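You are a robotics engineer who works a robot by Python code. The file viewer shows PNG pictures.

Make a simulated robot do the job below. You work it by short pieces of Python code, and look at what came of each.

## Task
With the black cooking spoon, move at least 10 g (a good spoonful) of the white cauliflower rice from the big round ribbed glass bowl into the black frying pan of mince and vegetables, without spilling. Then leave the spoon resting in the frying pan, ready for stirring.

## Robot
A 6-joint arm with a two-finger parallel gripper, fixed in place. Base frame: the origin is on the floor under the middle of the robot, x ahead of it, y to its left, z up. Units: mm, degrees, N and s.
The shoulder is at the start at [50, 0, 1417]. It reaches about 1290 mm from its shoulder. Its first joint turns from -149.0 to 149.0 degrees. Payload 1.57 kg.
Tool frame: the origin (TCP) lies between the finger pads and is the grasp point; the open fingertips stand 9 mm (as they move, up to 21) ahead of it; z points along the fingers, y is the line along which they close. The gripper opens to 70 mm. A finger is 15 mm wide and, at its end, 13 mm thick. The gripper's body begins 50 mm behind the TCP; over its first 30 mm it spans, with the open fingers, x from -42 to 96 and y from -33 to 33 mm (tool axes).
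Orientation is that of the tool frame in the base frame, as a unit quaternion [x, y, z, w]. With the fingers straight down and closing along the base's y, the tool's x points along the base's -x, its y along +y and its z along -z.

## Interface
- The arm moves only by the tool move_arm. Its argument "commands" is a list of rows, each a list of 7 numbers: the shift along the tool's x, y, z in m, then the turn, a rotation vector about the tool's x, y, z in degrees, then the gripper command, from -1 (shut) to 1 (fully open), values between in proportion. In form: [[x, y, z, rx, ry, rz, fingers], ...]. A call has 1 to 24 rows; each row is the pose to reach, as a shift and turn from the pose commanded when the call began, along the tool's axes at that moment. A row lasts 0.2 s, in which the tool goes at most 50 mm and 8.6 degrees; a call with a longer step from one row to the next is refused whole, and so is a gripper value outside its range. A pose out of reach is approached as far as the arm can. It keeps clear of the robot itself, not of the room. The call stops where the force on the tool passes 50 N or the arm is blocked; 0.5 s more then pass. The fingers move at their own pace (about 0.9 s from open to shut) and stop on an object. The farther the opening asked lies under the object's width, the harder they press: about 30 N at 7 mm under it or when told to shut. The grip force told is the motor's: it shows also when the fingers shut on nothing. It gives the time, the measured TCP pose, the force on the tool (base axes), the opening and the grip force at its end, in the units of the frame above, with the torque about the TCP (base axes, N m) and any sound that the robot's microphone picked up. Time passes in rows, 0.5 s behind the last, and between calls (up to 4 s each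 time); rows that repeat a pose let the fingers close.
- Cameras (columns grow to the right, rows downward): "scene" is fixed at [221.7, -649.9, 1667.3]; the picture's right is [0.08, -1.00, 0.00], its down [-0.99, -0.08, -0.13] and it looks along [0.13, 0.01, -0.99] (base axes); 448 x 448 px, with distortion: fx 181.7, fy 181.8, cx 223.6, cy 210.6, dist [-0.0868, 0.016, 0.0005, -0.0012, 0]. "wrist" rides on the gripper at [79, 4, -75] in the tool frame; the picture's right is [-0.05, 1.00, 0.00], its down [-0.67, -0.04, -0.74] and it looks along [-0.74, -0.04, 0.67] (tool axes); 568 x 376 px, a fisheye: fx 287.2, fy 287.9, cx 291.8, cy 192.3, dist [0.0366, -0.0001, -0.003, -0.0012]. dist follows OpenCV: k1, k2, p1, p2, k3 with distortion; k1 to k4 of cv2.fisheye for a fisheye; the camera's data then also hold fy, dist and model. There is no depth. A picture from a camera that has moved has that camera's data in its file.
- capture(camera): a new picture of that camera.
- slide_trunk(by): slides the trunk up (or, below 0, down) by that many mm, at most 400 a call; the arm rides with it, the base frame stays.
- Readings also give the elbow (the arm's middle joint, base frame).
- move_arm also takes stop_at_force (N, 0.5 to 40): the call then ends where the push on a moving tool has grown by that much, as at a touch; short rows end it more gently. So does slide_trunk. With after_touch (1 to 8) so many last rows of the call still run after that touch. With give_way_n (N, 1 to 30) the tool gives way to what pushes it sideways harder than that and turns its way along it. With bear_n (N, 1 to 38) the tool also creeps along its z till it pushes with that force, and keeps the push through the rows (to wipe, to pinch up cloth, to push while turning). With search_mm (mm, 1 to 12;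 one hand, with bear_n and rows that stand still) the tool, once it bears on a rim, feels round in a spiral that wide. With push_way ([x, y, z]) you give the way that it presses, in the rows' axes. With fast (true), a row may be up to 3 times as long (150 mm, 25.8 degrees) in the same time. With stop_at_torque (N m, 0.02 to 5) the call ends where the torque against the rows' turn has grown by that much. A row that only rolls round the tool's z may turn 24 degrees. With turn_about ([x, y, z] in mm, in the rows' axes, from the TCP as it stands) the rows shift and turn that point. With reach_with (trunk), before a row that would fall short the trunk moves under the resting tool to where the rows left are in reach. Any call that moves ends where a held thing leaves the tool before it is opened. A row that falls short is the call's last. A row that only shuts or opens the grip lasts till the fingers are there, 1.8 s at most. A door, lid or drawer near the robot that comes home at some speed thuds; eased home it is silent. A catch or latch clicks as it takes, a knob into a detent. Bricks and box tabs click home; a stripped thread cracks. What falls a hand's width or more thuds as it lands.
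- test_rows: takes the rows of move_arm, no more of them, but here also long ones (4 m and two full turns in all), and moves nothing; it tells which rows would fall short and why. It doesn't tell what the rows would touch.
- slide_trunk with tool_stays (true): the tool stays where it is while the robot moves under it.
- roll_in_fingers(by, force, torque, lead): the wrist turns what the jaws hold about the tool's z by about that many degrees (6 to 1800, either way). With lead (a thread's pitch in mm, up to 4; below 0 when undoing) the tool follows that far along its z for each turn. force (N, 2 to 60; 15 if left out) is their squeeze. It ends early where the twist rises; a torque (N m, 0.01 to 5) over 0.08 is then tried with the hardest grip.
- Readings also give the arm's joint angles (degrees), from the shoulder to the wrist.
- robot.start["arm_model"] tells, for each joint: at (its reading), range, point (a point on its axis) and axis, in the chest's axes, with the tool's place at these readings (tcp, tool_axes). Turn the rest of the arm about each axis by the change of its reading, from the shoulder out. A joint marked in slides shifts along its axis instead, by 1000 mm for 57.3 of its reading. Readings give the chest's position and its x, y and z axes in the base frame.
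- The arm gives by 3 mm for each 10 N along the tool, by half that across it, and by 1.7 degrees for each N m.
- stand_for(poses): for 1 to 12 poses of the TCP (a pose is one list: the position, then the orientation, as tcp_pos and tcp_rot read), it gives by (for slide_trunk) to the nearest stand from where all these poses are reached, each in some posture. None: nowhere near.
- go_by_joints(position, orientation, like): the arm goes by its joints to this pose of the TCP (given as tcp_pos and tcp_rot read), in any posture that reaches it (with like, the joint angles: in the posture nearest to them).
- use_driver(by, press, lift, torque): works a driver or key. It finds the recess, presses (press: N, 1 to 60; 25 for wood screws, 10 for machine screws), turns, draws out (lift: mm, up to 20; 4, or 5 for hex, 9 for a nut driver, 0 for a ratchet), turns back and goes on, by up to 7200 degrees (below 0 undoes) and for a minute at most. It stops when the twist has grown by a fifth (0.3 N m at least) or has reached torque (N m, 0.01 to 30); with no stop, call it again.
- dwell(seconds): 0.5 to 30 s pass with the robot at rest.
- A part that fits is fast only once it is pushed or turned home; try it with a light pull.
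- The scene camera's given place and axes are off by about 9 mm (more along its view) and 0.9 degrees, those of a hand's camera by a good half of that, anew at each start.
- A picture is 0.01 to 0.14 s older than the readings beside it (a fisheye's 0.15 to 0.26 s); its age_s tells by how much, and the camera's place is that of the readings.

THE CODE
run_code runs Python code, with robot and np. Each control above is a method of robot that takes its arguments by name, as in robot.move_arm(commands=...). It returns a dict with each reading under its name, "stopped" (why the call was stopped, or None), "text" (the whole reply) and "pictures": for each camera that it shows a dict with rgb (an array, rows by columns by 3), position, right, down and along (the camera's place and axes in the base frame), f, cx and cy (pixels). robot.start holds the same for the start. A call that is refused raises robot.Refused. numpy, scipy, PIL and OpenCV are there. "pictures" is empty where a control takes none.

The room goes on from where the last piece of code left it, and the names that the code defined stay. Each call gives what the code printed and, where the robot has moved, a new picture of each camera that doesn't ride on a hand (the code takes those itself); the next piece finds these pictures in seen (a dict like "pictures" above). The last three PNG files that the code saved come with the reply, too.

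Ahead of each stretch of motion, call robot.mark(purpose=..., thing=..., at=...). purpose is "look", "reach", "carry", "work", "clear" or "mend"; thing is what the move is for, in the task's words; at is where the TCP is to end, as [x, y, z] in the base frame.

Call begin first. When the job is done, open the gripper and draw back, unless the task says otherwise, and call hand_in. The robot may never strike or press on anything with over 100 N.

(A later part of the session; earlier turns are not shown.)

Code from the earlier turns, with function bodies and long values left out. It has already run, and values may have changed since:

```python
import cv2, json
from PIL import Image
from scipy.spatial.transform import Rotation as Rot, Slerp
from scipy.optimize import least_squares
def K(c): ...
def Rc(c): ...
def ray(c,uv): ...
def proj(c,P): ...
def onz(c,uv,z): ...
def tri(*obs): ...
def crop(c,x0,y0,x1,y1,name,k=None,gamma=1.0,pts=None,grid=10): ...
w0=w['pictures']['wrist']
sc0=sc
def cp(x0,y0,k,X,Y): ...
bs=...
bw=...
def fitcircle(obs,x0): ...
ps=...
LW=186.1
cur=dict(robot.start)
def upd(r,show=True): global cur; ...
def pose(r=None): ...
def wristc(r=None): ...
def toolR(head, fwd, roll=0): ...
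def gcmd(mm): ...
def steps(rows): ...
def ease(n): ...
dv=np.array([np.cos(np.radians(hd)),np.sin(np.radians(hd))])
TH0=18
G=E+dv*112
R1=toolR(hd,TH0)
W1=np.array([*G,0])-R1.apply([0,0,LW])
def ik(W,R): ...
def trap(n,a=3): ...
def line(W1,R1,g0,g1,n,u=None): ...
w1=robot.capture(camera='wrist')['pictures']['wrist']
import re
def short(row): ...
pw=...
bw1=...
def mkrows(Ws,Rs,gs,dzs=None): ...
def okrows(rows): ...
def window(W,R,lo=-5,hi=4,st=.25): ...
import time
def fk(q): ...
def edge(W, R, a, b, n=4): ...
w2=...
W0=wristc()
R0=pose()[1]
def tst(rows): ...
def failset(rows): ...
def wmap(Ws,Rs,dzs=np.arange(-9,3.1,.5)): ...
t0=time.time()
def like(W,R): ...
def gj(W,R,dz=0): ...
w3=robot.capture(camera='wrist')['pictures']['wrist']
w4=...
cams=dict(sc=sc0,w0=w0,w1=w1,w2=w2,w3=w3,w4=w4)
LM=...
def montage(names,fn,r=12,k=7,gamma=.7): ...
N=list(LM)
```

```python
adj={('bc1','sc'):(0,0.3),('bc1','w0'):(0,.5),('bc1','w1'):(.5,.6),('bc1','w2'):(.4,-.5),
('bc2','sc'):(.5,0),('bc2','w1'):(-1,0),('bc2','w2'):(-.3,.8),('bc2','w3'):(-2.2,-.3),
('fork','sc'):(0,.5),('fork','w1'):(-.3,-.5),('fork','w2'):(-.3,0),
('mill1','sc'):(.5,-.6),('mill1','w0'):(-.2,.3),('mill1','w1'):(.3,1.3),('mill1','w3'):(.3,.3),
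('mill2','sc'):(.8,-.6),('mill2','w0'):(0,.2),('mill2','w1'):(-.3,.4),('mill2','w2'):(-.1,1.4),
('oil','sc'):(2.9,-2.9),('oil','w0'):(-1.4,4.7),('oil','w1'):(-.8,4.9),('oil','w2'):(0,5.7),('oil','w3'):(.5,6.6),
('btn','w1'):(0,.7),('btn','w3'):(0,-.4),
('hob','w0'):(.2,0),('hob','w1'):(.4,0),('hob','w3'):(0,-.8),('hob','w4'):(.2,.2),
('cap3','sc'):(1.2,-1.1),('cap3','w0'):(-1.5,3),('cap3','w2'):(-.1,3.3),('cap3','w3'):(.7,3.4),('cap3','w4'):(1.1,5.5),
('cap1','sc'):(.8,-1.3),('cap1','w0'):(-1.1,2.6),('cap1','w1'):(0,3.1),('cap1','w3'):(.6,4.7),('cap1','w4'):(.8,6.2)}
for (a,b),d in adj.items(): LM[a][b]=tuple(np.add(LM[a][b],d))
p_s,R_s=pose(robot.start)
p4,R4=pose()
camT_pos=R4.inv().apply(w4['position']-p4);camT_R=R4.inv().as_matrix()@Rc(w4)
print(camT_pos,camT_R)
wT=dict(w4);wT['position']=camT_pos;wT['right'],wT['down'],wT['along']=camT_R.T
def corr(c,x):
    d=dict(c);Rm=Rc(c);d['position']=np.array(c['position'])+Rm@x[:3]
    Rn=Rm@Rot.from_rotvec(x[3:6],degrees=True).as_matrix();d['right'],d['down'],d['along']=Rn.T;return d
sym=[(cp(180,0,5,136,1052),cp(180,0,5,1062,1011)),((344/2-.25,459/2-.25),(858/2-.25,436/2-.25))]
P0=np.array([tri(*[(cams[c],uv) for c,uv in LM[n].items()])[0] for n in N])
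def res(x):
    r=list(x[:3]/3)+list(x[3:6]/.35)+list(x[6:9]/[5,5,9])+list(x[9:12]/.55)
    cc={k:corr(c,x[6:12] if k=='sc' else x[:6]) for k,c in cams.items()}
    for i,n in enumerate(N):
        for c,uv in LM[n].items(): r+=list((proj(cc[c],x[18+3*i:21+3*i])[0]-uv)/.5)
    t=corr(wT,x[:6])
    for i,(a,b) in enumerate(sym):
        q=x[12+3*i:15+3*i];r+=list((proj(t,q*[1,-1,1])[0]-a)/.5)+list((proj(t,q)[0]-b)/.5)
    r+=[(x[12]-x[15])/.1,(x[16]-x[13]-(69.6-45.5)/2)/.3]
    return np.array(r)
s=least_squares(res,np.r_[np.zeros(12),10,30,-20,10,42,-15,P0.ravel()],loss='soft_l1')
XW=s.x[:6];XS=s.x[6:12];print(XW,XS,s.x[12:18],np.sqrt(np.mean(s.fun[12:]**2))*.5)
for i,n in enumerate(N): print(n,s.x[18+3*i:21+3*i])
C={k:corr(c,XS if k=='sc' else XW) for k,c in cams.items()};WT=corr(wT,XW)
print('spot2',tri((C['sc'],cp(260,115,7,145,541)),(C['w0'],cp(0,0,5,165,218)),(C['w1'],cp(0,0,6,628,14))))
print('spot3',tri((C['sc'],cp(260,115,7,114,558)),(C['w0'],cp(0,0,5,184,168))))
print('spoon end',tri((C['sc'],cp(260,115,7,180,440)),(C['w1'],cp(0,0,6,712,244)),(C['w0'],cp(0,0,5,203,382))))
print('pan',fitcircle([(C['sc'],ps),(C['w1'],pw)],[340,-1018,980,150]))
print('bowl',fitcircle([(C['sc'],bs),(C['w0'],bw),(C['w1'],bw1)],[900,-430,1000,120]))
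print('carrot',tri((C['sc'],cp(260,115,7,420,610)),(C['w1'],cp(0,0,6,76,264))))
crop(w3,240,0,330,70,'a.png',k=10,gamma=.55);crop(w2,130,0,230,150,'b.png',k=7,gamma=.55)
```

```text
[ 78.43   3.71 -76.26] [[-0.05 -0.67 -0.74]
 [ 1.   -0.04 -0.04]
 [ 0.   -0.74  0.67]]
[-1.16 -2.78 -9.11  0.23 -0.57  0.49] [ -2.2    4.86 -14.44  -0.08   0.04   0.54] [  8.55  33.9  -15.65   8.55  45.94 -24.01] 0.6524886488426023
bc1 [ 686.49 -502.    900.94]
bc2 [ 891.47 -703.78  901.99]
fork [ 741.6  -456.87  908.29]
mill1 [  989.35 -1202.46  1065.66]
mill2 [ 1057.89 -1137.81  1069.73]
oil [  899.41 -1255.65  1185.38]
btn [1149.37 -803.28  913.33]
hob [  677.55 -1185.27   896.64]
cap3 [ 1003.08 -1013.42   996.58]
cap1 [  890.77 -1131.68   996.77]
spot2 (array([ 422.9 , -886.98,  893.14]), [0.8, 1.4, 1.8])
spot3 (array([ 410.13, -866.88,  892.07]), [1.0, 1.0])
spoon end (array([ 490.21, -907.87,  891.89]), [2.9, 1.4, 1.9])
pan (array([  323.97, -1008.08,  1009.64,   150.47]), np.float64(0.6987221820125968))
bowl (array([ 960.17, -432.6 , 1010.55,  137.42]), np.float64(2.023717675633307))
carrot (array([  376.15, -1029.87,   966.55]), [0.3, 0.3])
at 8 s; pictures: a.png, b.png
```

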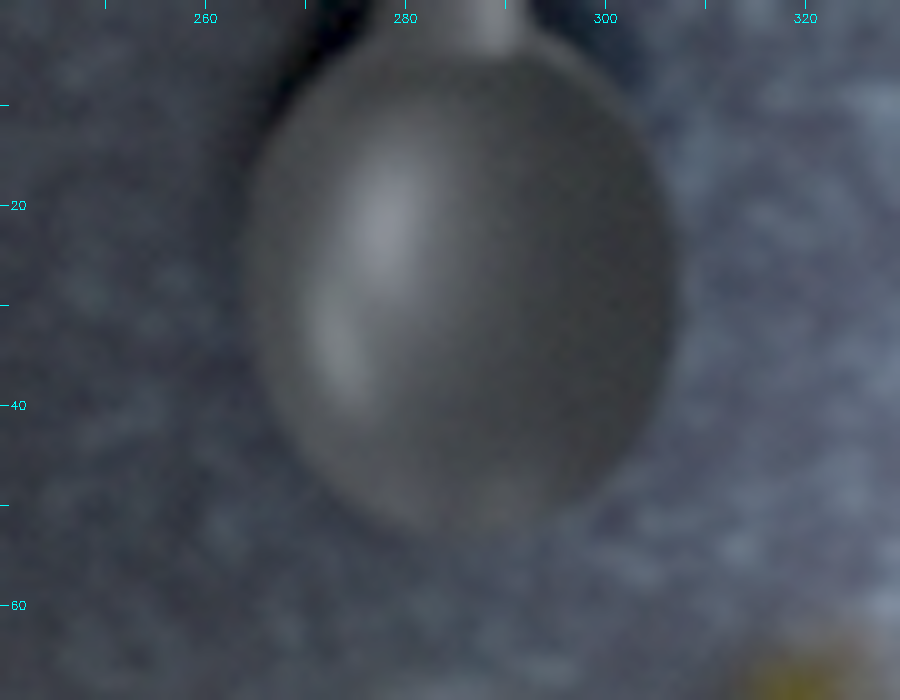

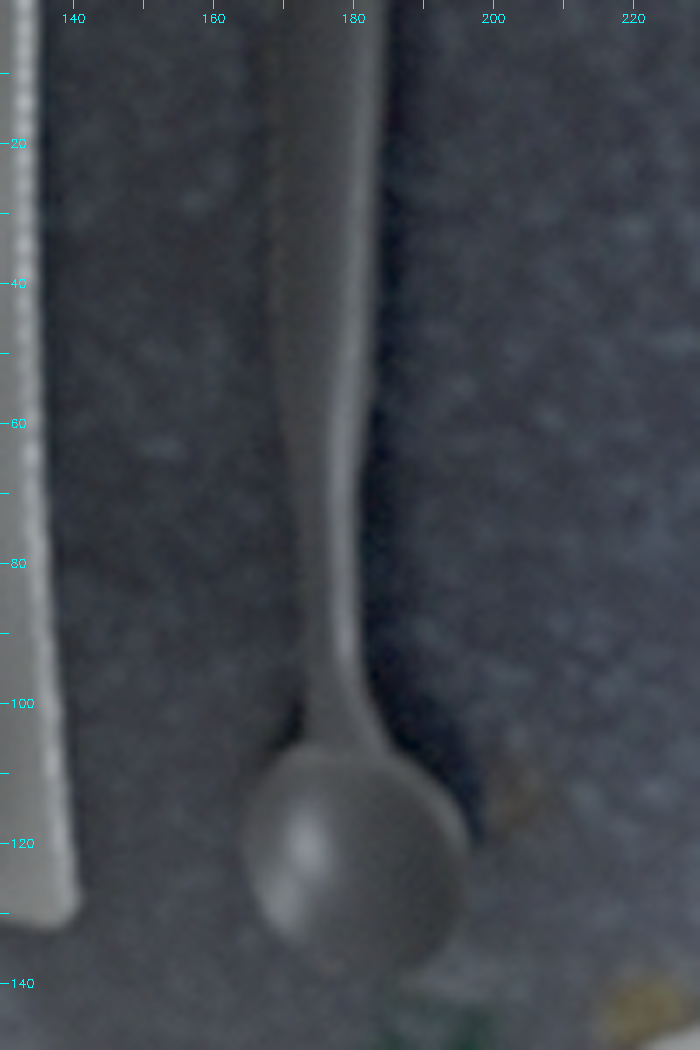

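```python
def corr(c,x):
    d=dict(c);Rm=Rc(c);d['position']=np.array(c['position'])+Rm@x[:3]
    Rn=Rm@Rot.from_rotvec(x[3:6],degrees=True).as_matrix();d['right'],d['down'],d['along']=Rn.T
    if len(x)>6: d['f']=c['f']*(1+x[6]/100);d['fy']=c['fy']*(1+x[6]/100)
    return d
def res(x,show=False):
    xw=x[:7];xs=x[7:14]
    r=list(xw/[3,3,4,.35,.35,.35,.7])+list(xs/[5,5,9,.55,.55,.55,.7])
    cc={k:corr(c,xs if k=='sc' else xw) for k,c in cams.items()}
    for i,n in enumerate(N):
        for c,uv in LM[n].items():
            e=proj(cc[c],x[20+3*i:23+3*i])[0]-uv;r+=list(e/.5)
            if show and np.linalg.norm(e)>.8: print(n,c,e)
    t=corr(wT,xw)
    for i,(a,b) in enumerate(sym):
        q=x[14+3*i:17+3*i];e=np.r_[proj(t,q*[1,-1,1])[0]-a,proj(t,q)[0]-b];r+=list(e/.7)
        if show: print('sym',e)
    r+=[(x[14]-x[17])/.1,(x[18]-x[15]-(69.6-45.5)/2)/.4]
    return np.array(r)
s=least_squares(res,np.r_[np.zeros(14),10,30,-20,10,42,-15,P0.ravel()],loss='soft_l1')
XW=s.x[:7];XS=s.x[7:14];print(XW,XS,s.x[14:20],np.sqrt(np.mean(s.fun[14:]**2))*.5);res(s.x,True)
for i,n in enumerate(N): print(n,s.x[20+3*i:23+3*i])
C={k:corr(c,XS if k=='sc' else XW) for k,c in cams.items()};WT=corr(wT,XW)
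print('spot2',tri((C['sc'],cp(260,115,7,145,541)),(C['w0'],cp(0,0,5,165,218)),(C['w1'],cp(0,0,6,628,14))))
print('spoon end',tri((C['sc'],cp(260,115,7,180,440)),(C['w1'],cp(0,0,6,712,244)),(C['w0'],cp(0,0,5,203,382))))
print('pan',fitcircle([(C['sc'],ps),(C['w1'],pw)],[340,-1018,980,150]))
print('bowl',fitcircle([(C['sc'],bs),(C['w0'],bw),(C['w1'],bw1)],[900,-430,1000,120]))
so={'w3':[cp(240,0,10,*p) for p in [(242,260),(255,170),(290,100),(340,52),(570,50),(625,100),(665,180),(682,270),(670,370),(630,460),(560,518),(470,540),(380,520),(300,455),(258,360)]],
'w2':[cp(130,0,7,*p) for p in [(241,850),(252,795),(280,755),(420,768),(455,810),(470,865),(462,920),(435,960),(380,980),(320,968),(270,930),(248,890)]],
'w4':[cp(180,0,5,*p) for p in [(397,735),(412,675),(455,625),(640,608),(685,650),(705,720),(690,780),(640,825),(550,848),(470,835),(415,790)]]}
def ellfit(C):
  def f(p):
    R=Rot.from_euler('ZYX',[p[3],p[4],p[5]],degrees=True);n=R.apply([0,0,1]);r=[(p[3]+37.5)/3,p[5]/5]
    for c,pts in so.items():
        for uv in pts:
            o,d=ray(C[c],uv);P=o+d*((p[:3]-o)@n)/(d@n);q=R.inv().apply(P-p[:3]);r.append((np.hypot(q[0]/p[6],q[1]/p[7])-1)*35/.7)
    return r
  return least_squares(f,[715,-1075,905,-37.5,0,0,45,32])
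e=ellfit(C);print(e.x,np.std(e.fun)*.7);print(ellfit(cams).x)
SB=e.x
for z in [895,905,915]:
    print(z)
    for Y,a,b in [(10,400,582),(100,420,577),(200,445,572),(300,465,570),(400,477,572),(500,488,578)]:
        A=onz(C['w4'],cp(180,0,5,a,Y),z);B=onz(C['w4'],cp(180,0,5,b,Y),z);M=(A+B)/2
        print('  ',M,'w',round(np.linalg.norm(A-B),1),'along',round((M[:2]-p4[:2])@dv,1),'left',round((M[:2]-p4[:2])@[-dv[1],dv[0]],1),(proj(C['w2'],[A,B])-[130,0]+.5).ravel()*7)
```

```text
[-2.04 -0.62 -2.71  0.34 -0.01  0.44 -1.67] [ -2.48   4.82 -16.99  -0.19  -0.15   0.29  -0.25] [  3.81  33.89 -14.04   3.81  45.94 -22.43] 0.6231498276796983
bc1 w1 [1.71 0.87]
bc1 w2 [-0.79 -0.68]
bc2 w2 [-1.34  0.38]
fork w1 [ 0.98 -0.98]
mill1 w1 [ 0.36 -1.06]
mill2 w0 [-0.12  0.89]
mill2 w1 [1.1  0.24]
mill2 w2 [-1.35 -1.31]
oil w1 [ 0.53 -0.95]
oil w2 [-1.74 -0.66]
oil w3 [0.56 1.1 ]
hob w0 [0.05 1.71]
hob w1 [1.59 0.03]
hob w2 [-1.36 -0.77]
cap3 w2 [-0.93 -0.43]
cap3 w3 [1.34 0.11]
cap1 w1 [ 0.39 -0.75]
cap1 w3 [0.82 0.02]
sym [-0.03 -0.19 -0.02  0.19]
sym [ 0.03 -0.55  0.07  0.52]
bc1 [ 684.33 -497.67  905.14]
bc2 [ 885.69 -697.91  908.42]
fork [ 737.59 -452.42  913.63]
mill1 [  986.17 -1194.05  1070.16]
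mill2 [ 1054.16 -1129.61  1074.23]
oil [  896.08 -1247.14  1189.57]
btn [1142.23 -793.55  920.12]
hob [  677.76 -1180.62   900.25]
cap3 [ 1002.29 -1007.97   999.5 ]
cap1 [  891.26 -1127.16   999.03]
spot2 (array([ 423.06, -884.6 ,  895.49]), [0.8, 1.1, 1.8])
spoon end (array([ 490.46, -904.96,  894.17]), [2.1, 0.8, 1.8])
pan (array([  324.52, -1006.9 ,  1010.64,   151.09]), np.float64(0.6353518534828159))
bowl (array([ 954.02, -427.13, 1016.9 ,  137.08]), np.float64(2.126975154011208))
[  702.74 -1071.91   909.58   -36.4     -0.61    -5.67    48.42    33.07] 1.3574369936717625
[  717.53 -1082.56   900.98   -34.96    -3.86    -5.2     47.89    33.96]
895
   [ 581.24 -975.61  895.  ] w 23.7 along -7.9 left -8.3 [286.22 350.02 383.13 365.2 ]
   [ 592.55 -984.6   895.  ] w 21.5 along 6.5 left -8.6 [293.55 402.15 379.81 415.76]
   [ 606.4 -995.3  895. ] w 18.5 along 24.0 left -8.7 [304.12 463.24 376.6  474.76]
   [  621.66 -1007.28   895.  ] w 16.3 along 43.4 left -8.9 [312.96 527.62 375.39 537.67]
   [  638.62 -1021.     895.  ] w 15.9 along 65.2 left -9.4 [318.04 595.81 377.08 605.47]
   [  658.25 -1036.53   895.  ] w 16.3 along 90.3 left -9.8 [323.44 669.5  382.14 679.26]
905
   [ 577.44 -971.96  905.  ] w 22.4 along -13.1 left -7.8 [276.39 353.63 369.85 368.15]
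   [ 588.1  -980.45  905.  ] w 20.3 along 0.5 left -8.0 [283.67 403.95 366.92 416.97]
   [ 601.18 -990.55  905.  ] w 17.5 along 17.0 left -8.1 [294.12 462.98 364.12 474.02]
   [  615.58 -1001.85   905.  ] w 15.4 along 35.3 left -8.3 [302.91 525.29 363.26 534.93]
   [  631.59 -1014.8    905.  ] w 15.0 along 55.9 left -8.8 [308.09 591.41 365.22 600.68]
   [  650.12 -1029.46   905.  ] w 15.4 along 79.5 left -9.1 [313.61 662.99 370.47 672.39]
915
   [ 573.63 -968.31  915.  ] w 21.1 along -18.4 left -7.2 [266.11 357.42 355.96 371.26]
   [ 583.66 -976.29  915.  ] w 19.1 along -5.6 left -7.4 [273.32 405.84 353.41 418.26]
   [ 595.96 -985.79  915.  ] w 16.4 along 10.0 left -7.5 [283.62 462.72 351.02 473.26]
   [ 609.51 -996.42  915.  ] w 14.5 along 27.2 left -7.7 [292.35 522.85 350.51 532.07]
   [  624.56 -1008.61   915.  ] w 14.1 along 46.5 left -8.2 [297.61 586.77 352.73 595.66]
   [  641.99 -1022.39   915.  ] w 14.5 along 68.8 left -8.5 [303.22 656.12 358.15 665.14]
at 8 s; pictures: none, as the robot has not moved
```

```python
r=robot.capture(camera='wrist');w5=r['pictures']['wrist'];print(r['text'],w5['position'],w4['position'],w5['age_s'])
g=lambda c: cv2.cvtColor(c['rgb'],cv2.COLOR_RGB2GRAY)
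pts=np.array([[211,166],[436,255],[344,260],[160,130],[278,148],[318,140],[110,188],[290,20]],np.float32)
q,st,_=cv2.calcOpticalFlowPyrLK(g(w4),g(w5),pts,None,winSize=(21,21));print(q-pts)
ims=[robot.capture(camera='wrist')['pictures']['wrist']['rgb'].astype(float) for i in range(3)]
print(np.abs(ims[0]-ims[1]).mean())
crop(w5,180,0,420,240,'c.png',k=5,gamma=.6)
s5=robot.capture(camera='scene')['pictures']['scene'];crop(s5,250,90,370,210,'a.png',gamma=.7)
```

```text
taken [ 516.9 -910.9 1072.5] [ 516.9 -910.9 1072.5] 0.233
[[-0.03  0.01]
 [-0.21  0.01]
 [-0.5   0.05]
 [ 0.01 -0.04]
 [ 0.02 -0.07]
 [-0.11  0.15]
 [-0.02 -0.3 ]
 [ 0.01 -0.11]]
2.9185645789631405
at 8 s; pictures: c.png, a.png
```

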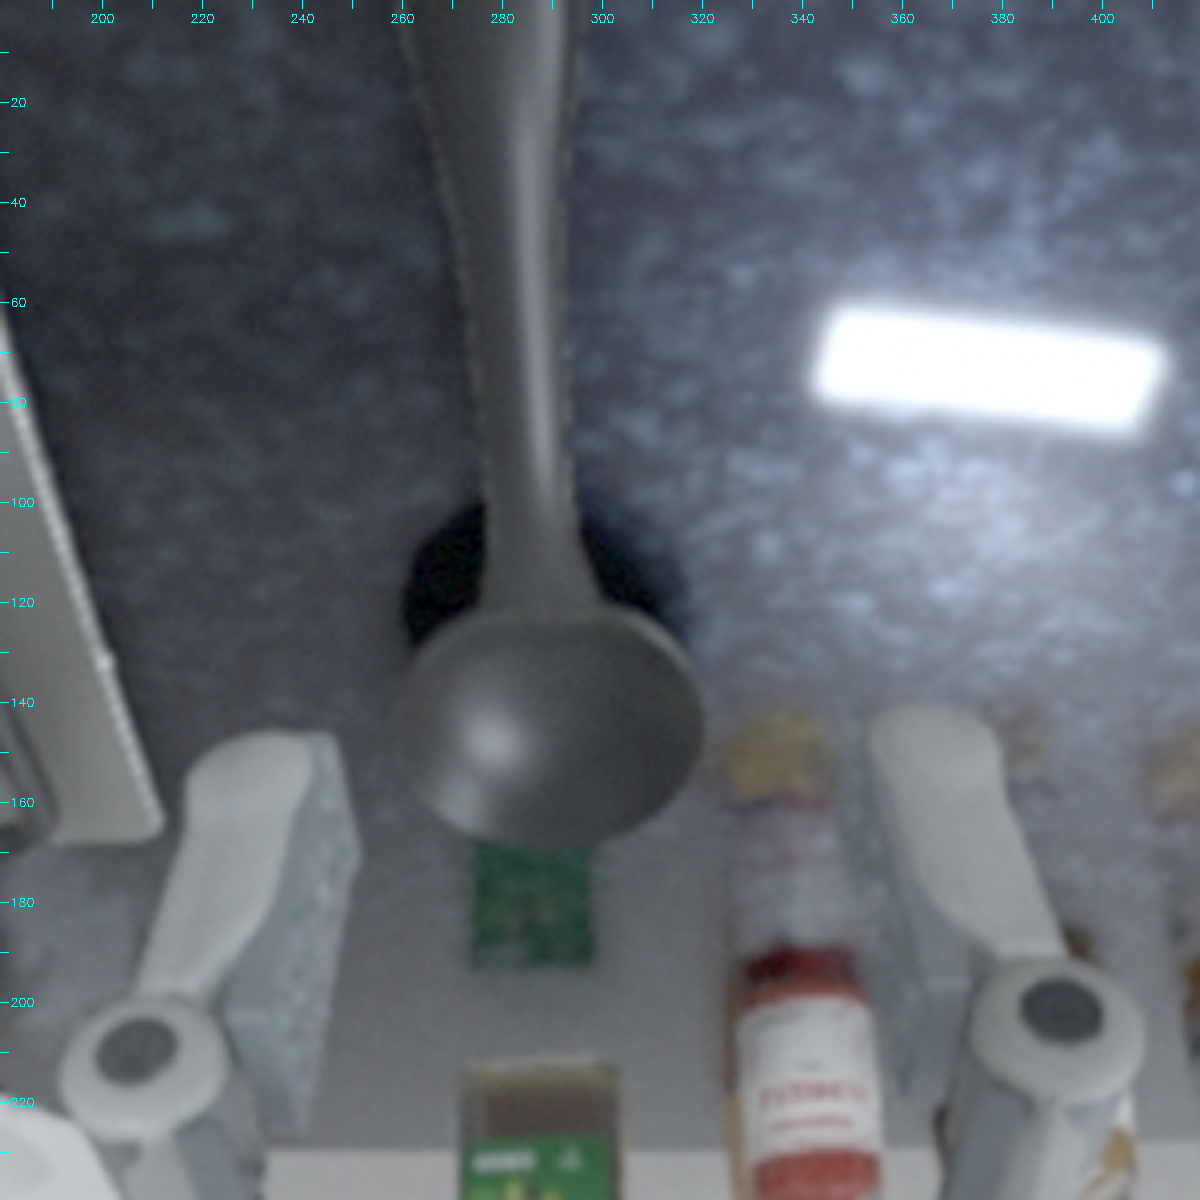

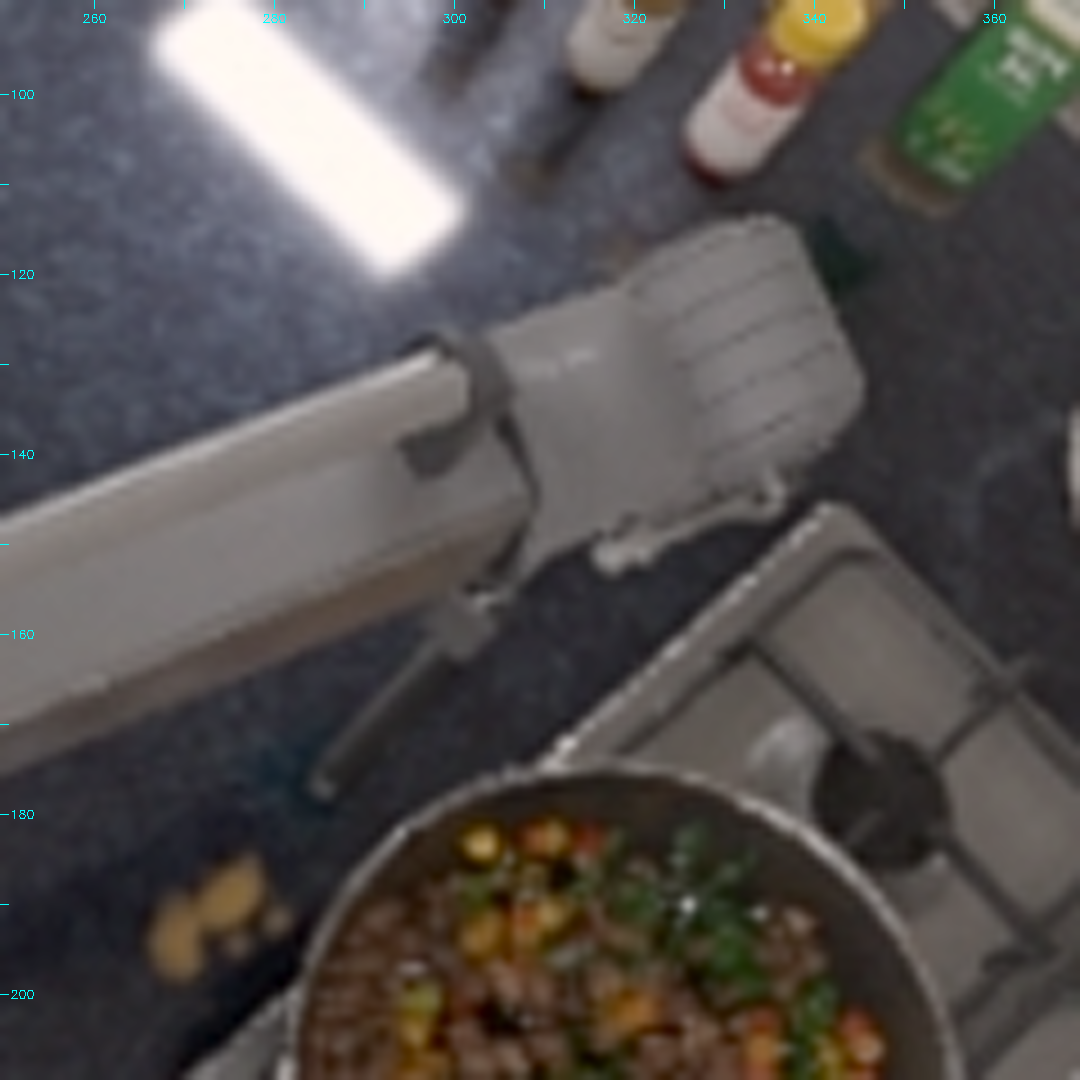

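```python
slack=dict(w0=(.5,.08),w1=(5,.4),w2=(5,.4),w3=(2,.2),w4=(1,.1))
def BA():
    global XW,XS,C,WT,LP
    N=list(LM);V=list(slack);o=20+6*len(V)
    P0=np.array([tri(*[(cams[c],uv) for c,uv in LM[n].items()])[0] for n in N])
    def mk(x):
        cc={k:corr(c,x[7:14] if k=='sc' else x[:7]) for k,c in cams.items()}
        for i,k in enumerate(V): cc[k]=corr(cc[k],x[20+6*i:26+6*i])
        return cc
    def res(x):
        xw=x[:7];xs=x[7:14]
        r=list(xw/[3,3,4,.35,.35,.35,.3])+list(xs/[5,5,9,.55,.55,.55,.3])
        for i,k in enumerate(V): r+=list(x[20+6*i:23+6*i]/slack[k][0])+list(x[23+6*i:26+6*i]/slack[k][1])
        cc=mk(x)
        for i,n in enumerate(N):
            for c,uv in LM[n].items(): r+=list((proj(cc[c],x[o+3*i:o+3+3*i])[0]-uv)/.4)
        t=corr(wT,xw)
        for i,(a,b) in enumerate(sym):
            q=x[14+3*i:17+3*i];r+=list(np.r_[proj(t,q*[1,-1,1])[0]-a,proj(t,q)[0]-b]/.7)
        r+=[(x[14]-x[17])/.1,(x[18]-x[15]-(69.6-45.5)/2)/.4,(x[14]-8)/2]
        return np.array(r)
    s=least_squares(res,np.r_[np.zeros(14),10,30,-20,10,42,-15,np.zeros(6*len(V)),P0.ravel()],loss='soft_l1')
    XW=s.x[:7];XS=s.x[7:14];C=mk(s.x);WT=corr(wT,XW);LP={n:s.x[o+3*i:o+3+3*i] for i,n in enumerate(N)}
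    print(XW,XS,s.x[14:20],np.sqrt(np.mean(s.fun[14+6*len(V):]**2))*.4);print(s.x[20:o].reshape(-1,6));print(LP)
BA()
def report():
    print('spot2',tri((C['sc'],cp(260,115,7,145,541)),(C['w0'],cp(0,0,5,165,218)),(C['w1'],cp(0,0,6,628,14))))
    print('spoon end',tri((C['sc'],cp(260,115,7,180,440)),(C['w1'],cp(0,0,6,712,244)),(C['w0'],cp(0,0,5,203,382))))
    print('pan',fitcircle([(C['sc'],ps),(C['w1'],pw)],[340,-1018,980,150]))
    print('bowl',fitcircle([(C['sc'],bs),(C['w0'],bw),(C['w1'],bw1)],[900,-430,1000,120]))
    e=ellfit(C);print(e.x,np.std(e.fun)*.7)
report()
for z in [895,905]:
    for Y,a,b in [(10,400,582),(100,420,577),(200,445,572),(300,465,570),(400,477,572),(500,488,578)]:
        A=onz(C['w4'],cp(180,0,5,a,Y),z);B=onz(C['w4'],cp(180,0,5,b,Y),z);M=(A+B)/2
        print('  ',M,'w',round(np.linalg.norm(A-B),1),'along',round((M[:2]-p4[:2])@dv,1),'left',round((M[:2]-p4[:2])@[-dv[1],dv[0]],1),(proj(C['w2'],[A,B])-[130,0]+.5).ravel()*7)
```

```text
[-1.35 -2.06 -7.35  0.15 -0.45  0.43 -0.25] [ -2.28   3.32 -15.13  -0.15  -0.01   0.42  -0.08] [  7.71  33.52 -15.98   7.7   45.49 -24.22] 0.2506633358455941
[[-0.12  0.09 -0.04 -0.03 -0.05 -0.03]
 [ 2.69 -1.73  1.82 -0.04  0.08  0.12]
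 [-1.66  1.5  -0.82  0.32  0.02  0.17]
 [ 1.    0.32 -1.8  -0.01  0.24 -0.19]
 [ 0.07 -0.68  0.3   0.04 -0.01  0.02]]
{'bc1': array([ 685.91, -501.22,  904.44]), 'bc2': array([ 889.68, -700.86,  903.99]), 'fork': array([ 740.55, -456.06,  911.32]), 'mill1': array([  988.89, -1196.61,  1068.7 ]), 'mill2': array([ 1058.23, -1136.  ,  1070.44]), 'oil': array([  899.38, -1251.15,  1187.11]), 'btn': array([1148.24, -797.85,  915.15]), 'hob': array([  679.35, -1185.54,   896.21]), 'cap3': array([ 1003.73, -1012.53,   997.  ]), 'cap1': array([  894.92, -1131.51,   996.24])}
spot2 (array([ 425.3 , -885.95,  892.33]), [0.4, 0.9, 1.2])
spoon end (array([ 492.59, -906.45,  891.52]), [2.3, 2.4, 1.9])
pan (array([  326.59, -1012.05,  1001.98,   152.38]), np.float64(0.7615701133004457))
bowl (array([ 957.22, -431.4 , 1013.71,  136.75]), np.float64(2.4546093403797262))
[  700.9  -1072.74   910.15   -38.27     1.73    -5.24    50.46    32.89] 1.0550907260810258
   [ 579.23 -974.45  895.  ] w 23.6 along -10.2 left -8.7 [296.92 345.   394.   360.44]
   [ 590.45 -983.51  895.  ] w 21.4 along 4.2 left -9.0 [303.87 397.34 390.29 411.14]
   [ 604.21 -994.31  895.  ] w 18.4 along 21.7 left -9.2 [314.   458.72 386.61 470.38]
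   [  619.38 -1006.39   895.  ] w 16.2 along 41.1 left -9.6 [322.35 523.45 384.89 533.59]
   [  636.24 -1020.24   895.  ] w 15.8 along 62.9 left -10.3 [326.89 592.04 386.03 601.76]
   [  655.76 -1035.92   895.  ] w 16.2 along 87.9 left -10.8 [331.7  666.19 390.48 675.99]
   [ 575.35 -970.65  905.  ] w 22.2 along -15.6 left -8.0 [287.55 348.17 381.18 362.95]
   [ 585.94 -979.2   905.  ] w 20.2 along -2.0 left -8.3 [294.45 398.7  377.86 411.92]
   [ 598.93 -989.39  905.  ] w 17.3 along 14.5 left -8.5 [304.46 458.02 374.6  469.21]
   [  613.24 -1000.8    905.  ] w 15.3 along 32.8 left -8.9 [312.76 520.68 373.23 530.42]
   [  629.16 -1013.87   905.  ] w 14.9 along 53.4 left -9.5 [317.4  587.2  374.64 596.54]
   [  647.58 -1028.67   905.  ] w 15.3 along 77.0 left -10.1 [322.33 659.24 379.28 668.68]
at 8 s; pictures: none, as the robot has not moved
```

```python
for Y,a,b in [(20,268,390),(130,267,386),(250,268,381),(350,272,376),(400,278,372),(460,290,366)]:
    A=onz(C['w2'],cp(130,0,7,a,Y-8),900);B=onz(C['w2'],cp(130,0,7,b,Y+8),900);M=(A+B)/2
    print('w',round(np.linalg.norm(A-B),1),'along',round((M[:2]-p4[:2])@dv,1),'left',round((M[:2]-p4[:2])@[-dv[1],dv[0]],1))
lf=np.array([-dv[1],dv[0]])
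G=p4[:2]-26*dv-8.3*lf
hd=-38.4;dv=np.array([np.cos(np.radians(hd)),np.sin(np.radians(hd))]);lf=np.array([-dv[1],dv[0]])
R1=toolR(hd,TH0);W1=np.array([*G,0])-R1.apply([0,0,LW])
def zoff():
    W=wristc();R=pose()[1]
    f=lambda dz: okrows(mkrows([W],[R],[0],[dz]))
    c=next(d for d in [0,-2,2,-4,4] if f(d))
    return (edge(W,R,c,c-8,5)+edge(W,R,c,c+8,5))/2
z0=zoff();print('zoff',z0)
def line(W1,R1,g0,g1,n,u=None,dz=0):
    p0,R0=pose();W0=wristc();u=ease(n) if u is None else u;sl=Slerp([0,1],Rot.concatenate([R0,R1]))
    return mkrows([W0[:2]+(np.array(W1[:2])-W0[:2])*x for x in u],[sl(min(x,1)) for x in u],[g0+(g1-g0)*x for x in u],[dz]*n)
rows=line(W1,R1,gcmd(38),gcmd(38),3,dz=z0);print(steps(rows),tst(rows))
robot.mark(purpose='reach',thing='black cooking spoon',at=[float(G[0]),float(G[1]),912])
upd(robot.move_arm(commands=rows))
upd(robot.slide_trunk(by=-85))
w6=robot.capture(camera='wrist')['pictures']['wrist'];p6,R6=pose()
crop(w6,0,0,568,376,'a.png',k=2,gamma=.6,grid=20);crop(w6,180,20,420,280,'b.png',k=4,gamma=.6)
```

```text
w 26.3 along -95.6 left -7.8
w 26.5 along -69.9 left -9.0
w 26.2 along -40.2 left -10.7
w 25.0 along -13.7 left -12.2
w 23.0 along 0.1 left -12.8
w 19.1 along 17.3 left -13.1
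zoff -0.25
(np.float64(13.6), np.float64(0.4)) ok
{'t': 9.1, 'stopped': None, 'tcp_pos': [565.0, -964.1, 1025.8], 'tcp_rot': [0.322, 0.934, -0.052, 0.145], 'contact_force': [-0.2, 0.1, -0.2], 'wrist_torque': [-0.01, 0.02, 0.02], 'opening': 37.4, 'grip_force': 0.1, 'joint angles': [63.1, 0.0, 16.6, 15.6, 7.4, -73.8, -26.1], 'chest position': [1.1, -0.4, 1202.3]}
  >> joints allow a turn about the tool's z of: [190.0, -140.0]
{'t': 10.6, 'stopped': None, 'tcp_pos': [565.0, -965.0, 939.2], 'tcp_rot': [0.323, 0.934, -0.051, 0.146], 'contact_force': [-0.5, -0.4, -0.4], 'wrist_torque': [-0.02, 0.01, -0.03], 'opening': 37.4, 'grip_force': 0.0, 'joint angles': [63.2, 0.0, 16.6, 15.6, 7.8, -73.9, -26.2], 'chest position': [0.8, 0.8, 1117.3]}
at 11 s; pictures: scene, a.png, b.png
```

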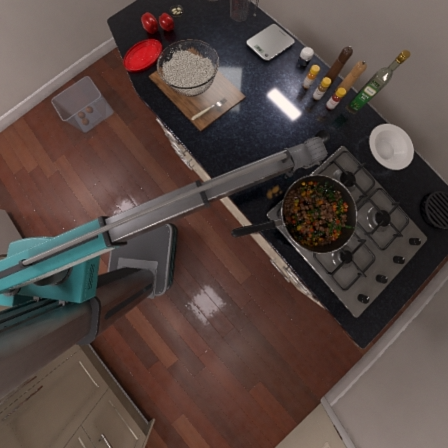

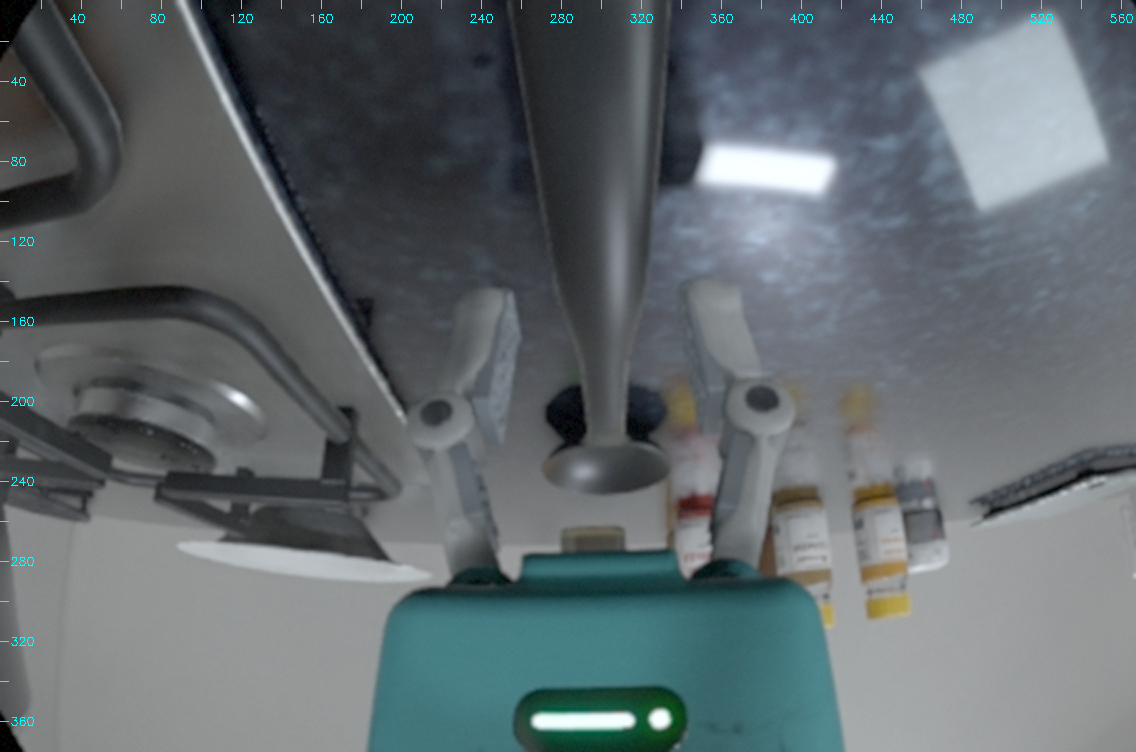

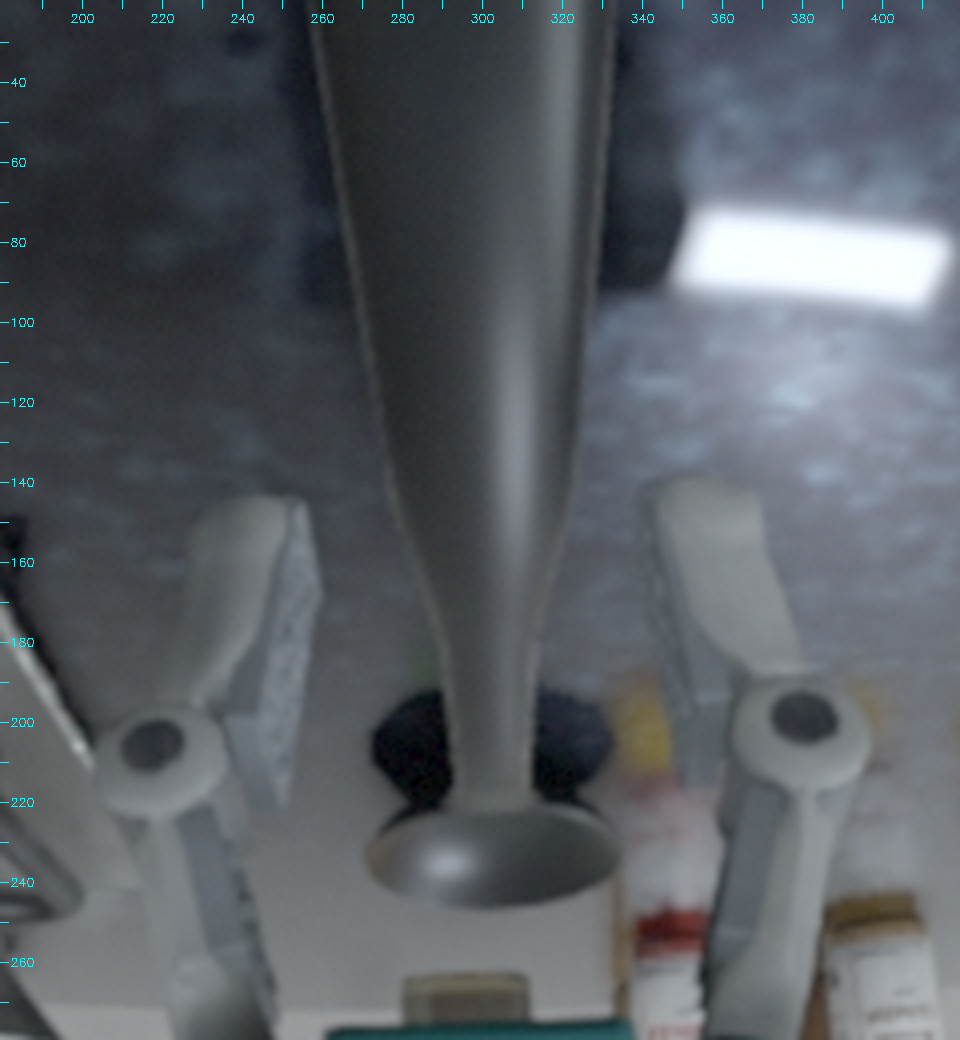

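```python
cams['w6']=w6;slack['w6']=(1,.1)
LM['hob']['w6']=(199,246);LM['cap3']['w6']=(444,305.5)
montage(['hob','cap3'],'a.png',r=14,k=5)
BA()
so['w6']=[cp(180,20,4,*p) for p in [(365,858),(380,830),(420,812),(570,806),(605,825),(622,853),(605,882),(560,901),(490,910),(430,904),(385,885)]]
report();SB=ellfit(C).x
def onplane(c,uv,P,n):
    o,d=ray(c,uv);return o+d*((P-o)@n)/(d@n)
n_=np.array([*dv,0])
for p in [(365,858),(622,853),(371,745),(612,740)]: print(onplane(C['w6'],cp(180,20,4,*p),SB[:3],n_))
for z in [893,898,903]:
    for Y,a,b in [(10,310,614),(200,336,606),(330,357,593),(480,387,577),(570,420,558),(640,440,540),(740,452,533)]:
        A=onz(C['w6'],cp(180,20,4,a,Y),z);B=onz(C['w6'],cp(180,20,4,b,Y-.05*(b-a)),z);M=(A+B)/2
        print('  ',M,'w',round(np.linalg.norm(A-B),1),'along',round((M[:2]-p6[:2])@dv,1),'left',round((M[:2]-p6[:2])@lf,1),(proj(C['w4'],[A,B])-[180,0]+.5).ravel()*5)
for p in [(303,499),(323,595),(655,485),(636,580)]:
    print(onplane(WT,cp(180,20,4,*p),np.array([0,18.7*np.sign(p[0]-480),0]),np.array([0,1,0])))
```

```text
[-1.48 -1.8  -8.8   0.6  -0.41  0.42 -0.55] [ -3.12   4.35 -13.67  -0.36  -0.11   0.44  -0.05] [  8.09  34.09 -15.69   8.09  46.16 -24.16] 1.4595470399350272
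[[-0.16  0.09 -0.04 -0.01 -0.06 -0.01]
 [ 1.2  -0.38  0.39  0.04  0.13  0.12]
 [-2.4   1.4  -1.79  0.32  0.    0.09]
 [ 1.13 -0.66 -3.65 -0.04  0.09 -0.27]
 [-1.13  0.27 -0.66 -0.   -0.03 -0.2 ]
 [ 4.66 -0.92  3.88  0.03  0.06  0.88]]
{'bc1': array([ 678.44, -500.36,  907.12]), 'bc2': array([ 879.51, -698.8 ,  907.1 ]), 'fork': array([ 732.38, -455.46,  914.03]), 'mill1': array([  979.12, -1190.61,  1068.13]), 'mill2': array([ 1048.24, -1130.6 ,  1069.57]), 'oil': array([  890.97, -1244.66,  1186.09]), 'btn': array([1136.65, -794.7 ,  915.58]), 'hob': array([  668.8 , -1174.62,   904.02]), 'cap3': array([  995.58, -1008.81,   995.95]), 'cap1': array([  885.66, -1126.14,   996.81])}
spot2 (array([ 419.08, -881.68,  898.63]), [0.3, 0.2, 0.4])
spoon end (array([ 485.71, -901.97,  897.26]), [2.1, 1.5, 1.6])
pan (array([  321.88, -1005.2 ,  1008.97,   150.3 ]), np.float64(0.6571296000446207))
bowl (array([ 947.11, -431.08, 1015.51,  135.02]), np.float64(2.444716964184468))
[  695.06 -1068.82   910.72   -46.54     2.03     3.62    50.61    33.3 ] 2.8224194133268456
[  679.38 -1088.6    907.08]
[  718.53 -1039.21   909.43]
[  680.52 -1087.17   877.18]
[  718.64 -1039.07   879.6 ]
   [ 535.02 -929.36  893.  ] w 27.4 along -45.6 left 9.3 [ 413.2  -436.53  667.29 -445.45]
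   [ 553.32 -944.21  893.  ] w 28.4 along -22.1 left 9.0 [ 426.76 -251.34  670.46 -259.38]
   [ 569.15 -957.33  893.  ] w 28.1 along -1.5 left 8.6 [ 440.66 -102.36  666.04 -109.46]
   [ 593.53 -977.03  893.  ] w 26.9 along 29.8 left 8.3 [465.2   99.04 659.37  93.29]
   [ 613.55 -992.59  893.  ] w 22.2 along 55.2 left 8.5 [497.92 238.76 644.87 234.63]
   [  632.68 -1008.44   893.  ] w 18.0 along 80.0 left 8.0 [519.28 358.15 629.12 355.12]
   [  669.51 -1038.58   893.  ] w 17.7 along 127.6 left 7.2 [533.44 545.42 626.2  542.93]
   [ 532.61 -927.53  898.  ] w 26.0 along -48.7 left 9.2 [ 413.85 -453.97  662.87 -462.84]
   [ 549.93 -941.59  898.  ] w 26.8 along -26.3 left 9.0 [ 426.97 -272.32  666.42 -280.34]
   [ 564.92 -954.01  898.  ] w 26.6 along -6.9 left 8.6 [ 440.51 -125.45  662.43 -132.54]
   [ 588.01 -972.66  898.  ] w 25.5 along 22.8 left 8.3 [464.6   74.28 656.34  68.53]
   [ 606.97 -987.4   898.  ] w 21.0 along 46.8 left 8.5 [496.93 213.67 642.33 209.54]
   [  625.08 -1002.41   898.  ] w 17.1 along 70.3 left 8.0 [518.12 333.33 626.99 330.3 ]
   [  659.95 -1030.95   898.  ] w 16.7 along 115.4 left 7.3 [532.3  522.04 624.46 519.56]
   [ 530.19 -925.7   903.  ] w 24.5 along -51.7 left 9.2 [ 414.57 -472.52  658.13 -481.33]
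   [ 546.55 -938.97  903.  ] w 25.3 along -30.6 left 8.9 [ 427.22 -294.75  662.04 -302.73]
   [ 560.69 -950.69  903.  ] w 25.1 along -12.3 left 8.5 [ 440.37 -150.25  658.5  -157.32]
   [ 582.49 -968.3   903.  ] w 24.1 along 15.8 left 8.3 [463.96  47.49 653.03  41.74]
   [ 600.38 -982.21  903.  ] w 19.8 along 38.4 left 8.5 [495.86 186.38 639.54 182.25]
   [ 617.48 -996.37  903.  ] w 16.1 along 60.6 left 8.0 [516.86 306.21 624.63 303.19]
   [  650.4  -1023.32   903.  ] w 15.8 along 103.2 left 7.3 [531.04 496.33 622.53 493.84]
[  9.11 -18.7   20.35]
[ -6.47 -18.7   21.36]
[16.9  18.7   9.65]
[-3.08 18.7  17.73]
at 11 s; pictures: a.png
```

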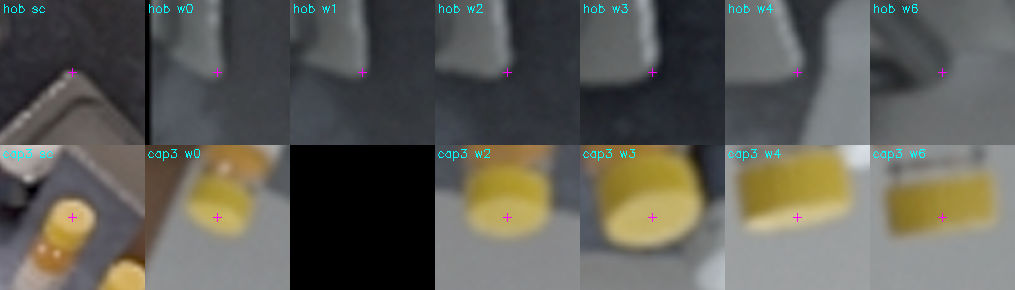

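```python
del LM['hob']['w6'];LM['cap3']['w6']=(444.3,308)
BA();report();SB=ellfit(C).x
for p in [(365,858),(622,853),(371,745),(612,740)]: print(onplane(C['w6'],cp(180,20,4,*p),SB[:3],n_))
for z in [898,903]:
    for Y,a,b in [(10,310,614),(200,336,606),(330,357,593),(480,387,577),(570,420,558),(640,440,540),(740,452,533)]:
        A=onz(C['w6'],cp(180,20,4,a,Y),z);B=onz(C['w6'],cp(180,20,4,b,Y-.05*(b-a)),z);M=(A+B)/2
        print('  ',M,'w',round(np.linalg.norm(A-B),1),'along',round((M[:2]-p6[:2])@dv,1),'left',round((M[:2]-p6[:2])@lf,1),(proj(C['w4'],[A,B])-[180,0]+.5).ravel()*5)
for p in [(303,499),(323,595),(655,485),(636,580)]:
    print(onplane(WT,cp(180,20,4,*p),np.array([0,18.7*np.sign(p[0]-480),0]),np.array([0,1,0])))
```

```text
[-1.35 -1.64 -9.04  0.16 -0.46  0.43 -0.2 ] [ -2.35   3.22 -14.7   -0.15  -0.02   0.42  -0.08] [  7.96  33.83 -16.82   7.96  45.86 -25.16] 0.2527640604213044
[[-0.15  0.1  -0.03 -0.03 -0.06 -0.02]
 [ 2.53 -1.64  1.95 -0.05  0.09  0.13]
 [-1.53  1.36 -0.72  0.3   0.03  0.17]
 [ 1.19  0.29 -2.24 -0.01  0.28 -0.18]
 [ 0.35 -0.09 -0.13 -0.    0.03  0.03]
 [-0.25 -0.58  0.41  0.06 -0.04 -0.01]]
{'bc1': array([ 684.64, -501.3 ,  906.37]), 'bc2': array([ 887.08, -700.4 ,  906.82]), 'fork': array([ 739.21, -456.23,  913.21]), 'mill1': array([  985.69, -1193.87,  1070.91]), 'mill2': array([ 1054.81, -1133.61,  1072.62]), 'oil': array([  896.58, -1248.21,  1188.77]), 'btn': array([1144.49, -796.93,  918.01]), 'hob': array([  677.64, -1182.86,   899.18]), 'cap3': array([ 1000.  , -1010.52,   999.83]), 'cap1': array([  892.24, -1129.2 ,   998.68])}
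spot2 (array([ 424.5 , -884.72,  894.99]), [0.3, 0.8, 1.1])
spoon end (array([ 491.54, -905.14,  894.22]), [2.4, 2.3, 2.0])
pan (array([  326.3 , -1010.23,  1004.41,   151.72]), np.float64(0.7668291319220905))
bowl (array([ 954.7 , -431.8 , 1015.86,  136.28]), np.float64(2.3784082284667947))
[  699.76 -1071.76   911.5    -42.84     0.03     1.28    49.33    32.95] 1.2187413132428535
[  680.1  -1096.56   908.73]
[  720.35 -1045.78   910.06]
[  680.99 -1095.44   878.07]
[  720.15 -1046.03   879.48]
   [ 528.03 -931.38  898.  ] w 26.6 along -49.9 left 3.4 [ 330.83 -472.31  587.57 -492.08]
   [ 545.94 -945.8   898.  ] w 27.5 along -26.9 left 3.2 [ 351.32 -284.54  598.04 -302.78]
   [ 561.48 -958.57  898.  ] w 27.3 along -6.8 left 2.9 [ 371.19 -132.59  599.58 -148.95]
   [ 585.49 -977.82  898.  ] w 26.2 along 24.0 left 2.7 [404.3   73.67 601.21  60.16]
   [ 605.28 -993.07  898.  ] w 21.6 along 49.0 left 3.0 [443.45 216.64 592.47 206.77]
   [  624.25 -1008.65   898.  ] w 17.6 along 73.5 left 2.6 [470.32 339.24 581.68 332.  ]
   [  660.92 -1038.43   898.  ] w 17.3 along 120.8 left 2.0 [493.07 532.34 587.   526.4 ]
   [ 525.61 -929.45  903.  ] w 25.1 along -52.9 left 3.4 [ 329.33 -491.64  580.79 -511.37]
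   [ 542.53 -943.08  903.  ] w 26.0 along -31.2 left 3.2 [ 349.28 -307.66  591.58 -325.93]
   [ 557.23 -955.16  903.  ] w 25.8 along -12.2 left 2.9 [ 368.74 -157.93  593.56 -174.37]
   [ 579.92 -973.35  903.  ] w 24.8 along 16.9 left 2.7 [401.4   46.61 595.82  33.  ]
   [ 598.62 -987.76  903.  ] w 20.5 along 40.5 left 3.0 [440.2  189.3  587.66 179.34]
   [  616.55 -1002.49   903.  ] w 16.6 along 63.7 left 2.6 [466.99 312.29 577.37 304.98]
   [  651.2  -1030.63   903.  ] w 16.3 along 108.3 left 2.1 [489.94 507.15 583.29 501.13]
[  8.23 -18.7   19.54]
[ -7.29 -18.7   20.4 ]
[15.83 18.7   9.27]
[-4.43 18.7  17.41]
at 11 s; pictures: none, as the robot has not moved
```

```python
robot.mark(purpose='reach',thing='black cooking spoon',at=[565,-965,916])
upd(robot.slide_trunk(by=-23,stop_at_force=3))
w7=robot.capture(camera='wrist')['pictures']['wrist'];p7,R7=pose()
crop(w7,180,40,420,300,'b.png',k=4,gamma=.55)
```

```text
{'t': 12.6, 'stopped': 'the force on the tool changed by as much as was asked; the commanded pose is now the measured one', 'tcp_pos': [566.2, -963.9, 919.2], 'tcp_rot': [0.322, 0.934, -0.051, 0.147], 'contact_force': [-0.2, -0.6, 1.8], 'wrist_torque': [-0.05, 0.01, 0.02], 'opening': 37.4, 'grip_force': 0.2, 'joint angles': [63.1, 0.0, 16.6, 15.6, 7.8, -73.9, -26.2], 'chest position': [-0.3, 1.2, 1096.7]}
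  >> stopped: the force on the tool changed by as much as was asked; the commanded pose is now the measured one
at 13 s; pictures: scene, b.png
```

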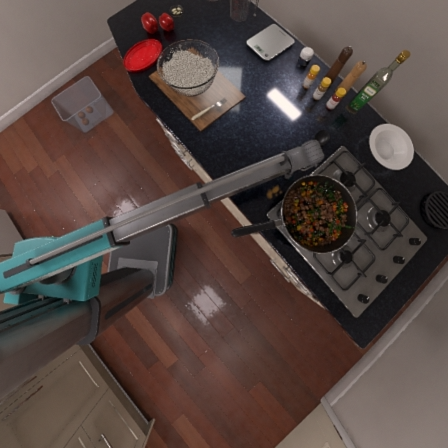

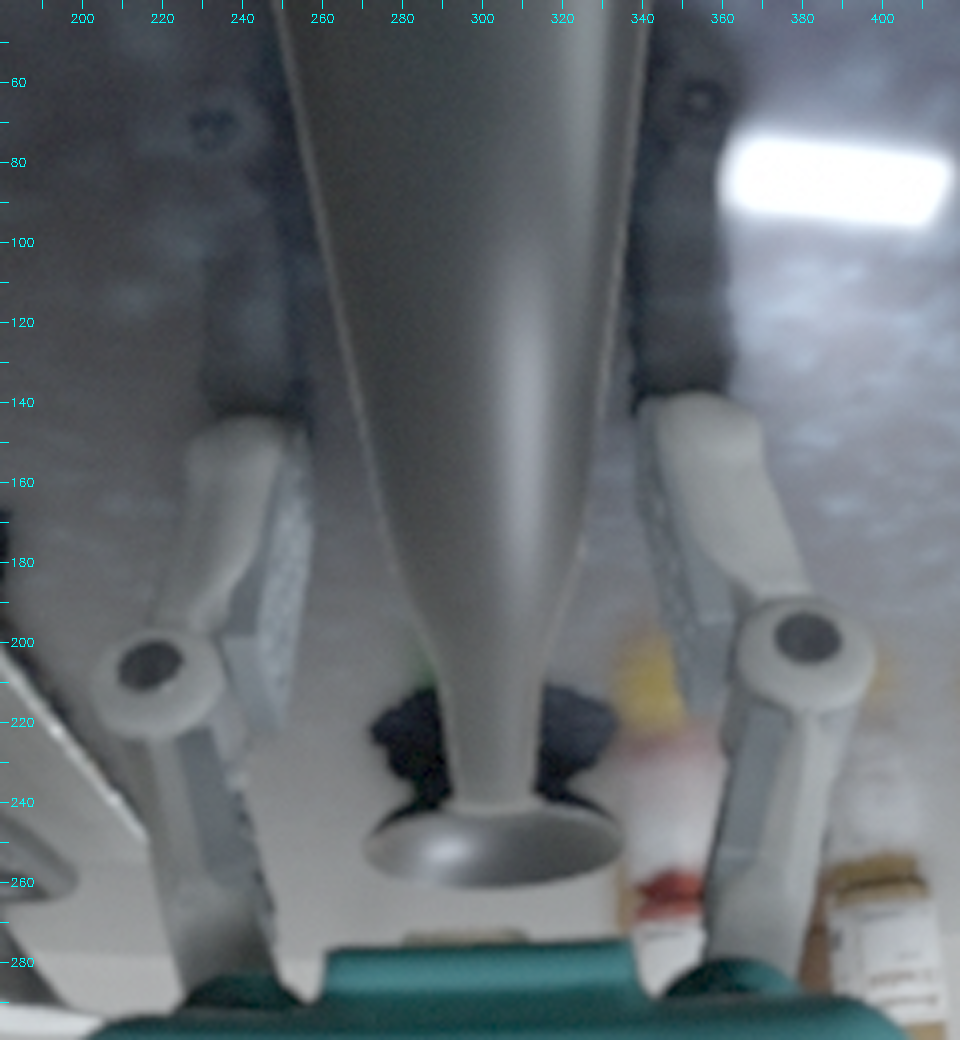

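```python
upd(robot.move_arm(commands=[[0,0,0,0,0,0,-1]]))
w8=robot.capture(camera='wrist')['pictures']['wrist'];p8,R8=pose()
crop(w8,180,40,420,300,'b.png',k=4,gamma=.55)
```

```text
{'t': 13.6, 'stopped': None, 'tcp_pos': [564.9, -962.7, 922.1], 'tcp_rot': [0.322, 0.934, -0.051, 0.149], 'contact_force': [0.6, 0.3, 13.1], 'wrist_torque': [0.0, 0.01, 0.0], 'opening': 22.0, 'grip_force': 30.2, 'joint angles': [63.2, 0.0, 16.5, 15.6, 7.9, -73.7, -26.2], 'chest position': [-1.3, 1.0, 1095.7]}
  >> mean force: [0.17, -0.15, 8.62]
  >> joints allow a turn about the tool's z of: [190.0, -140.0]
at 14 s; pictures: scene, b.png
```

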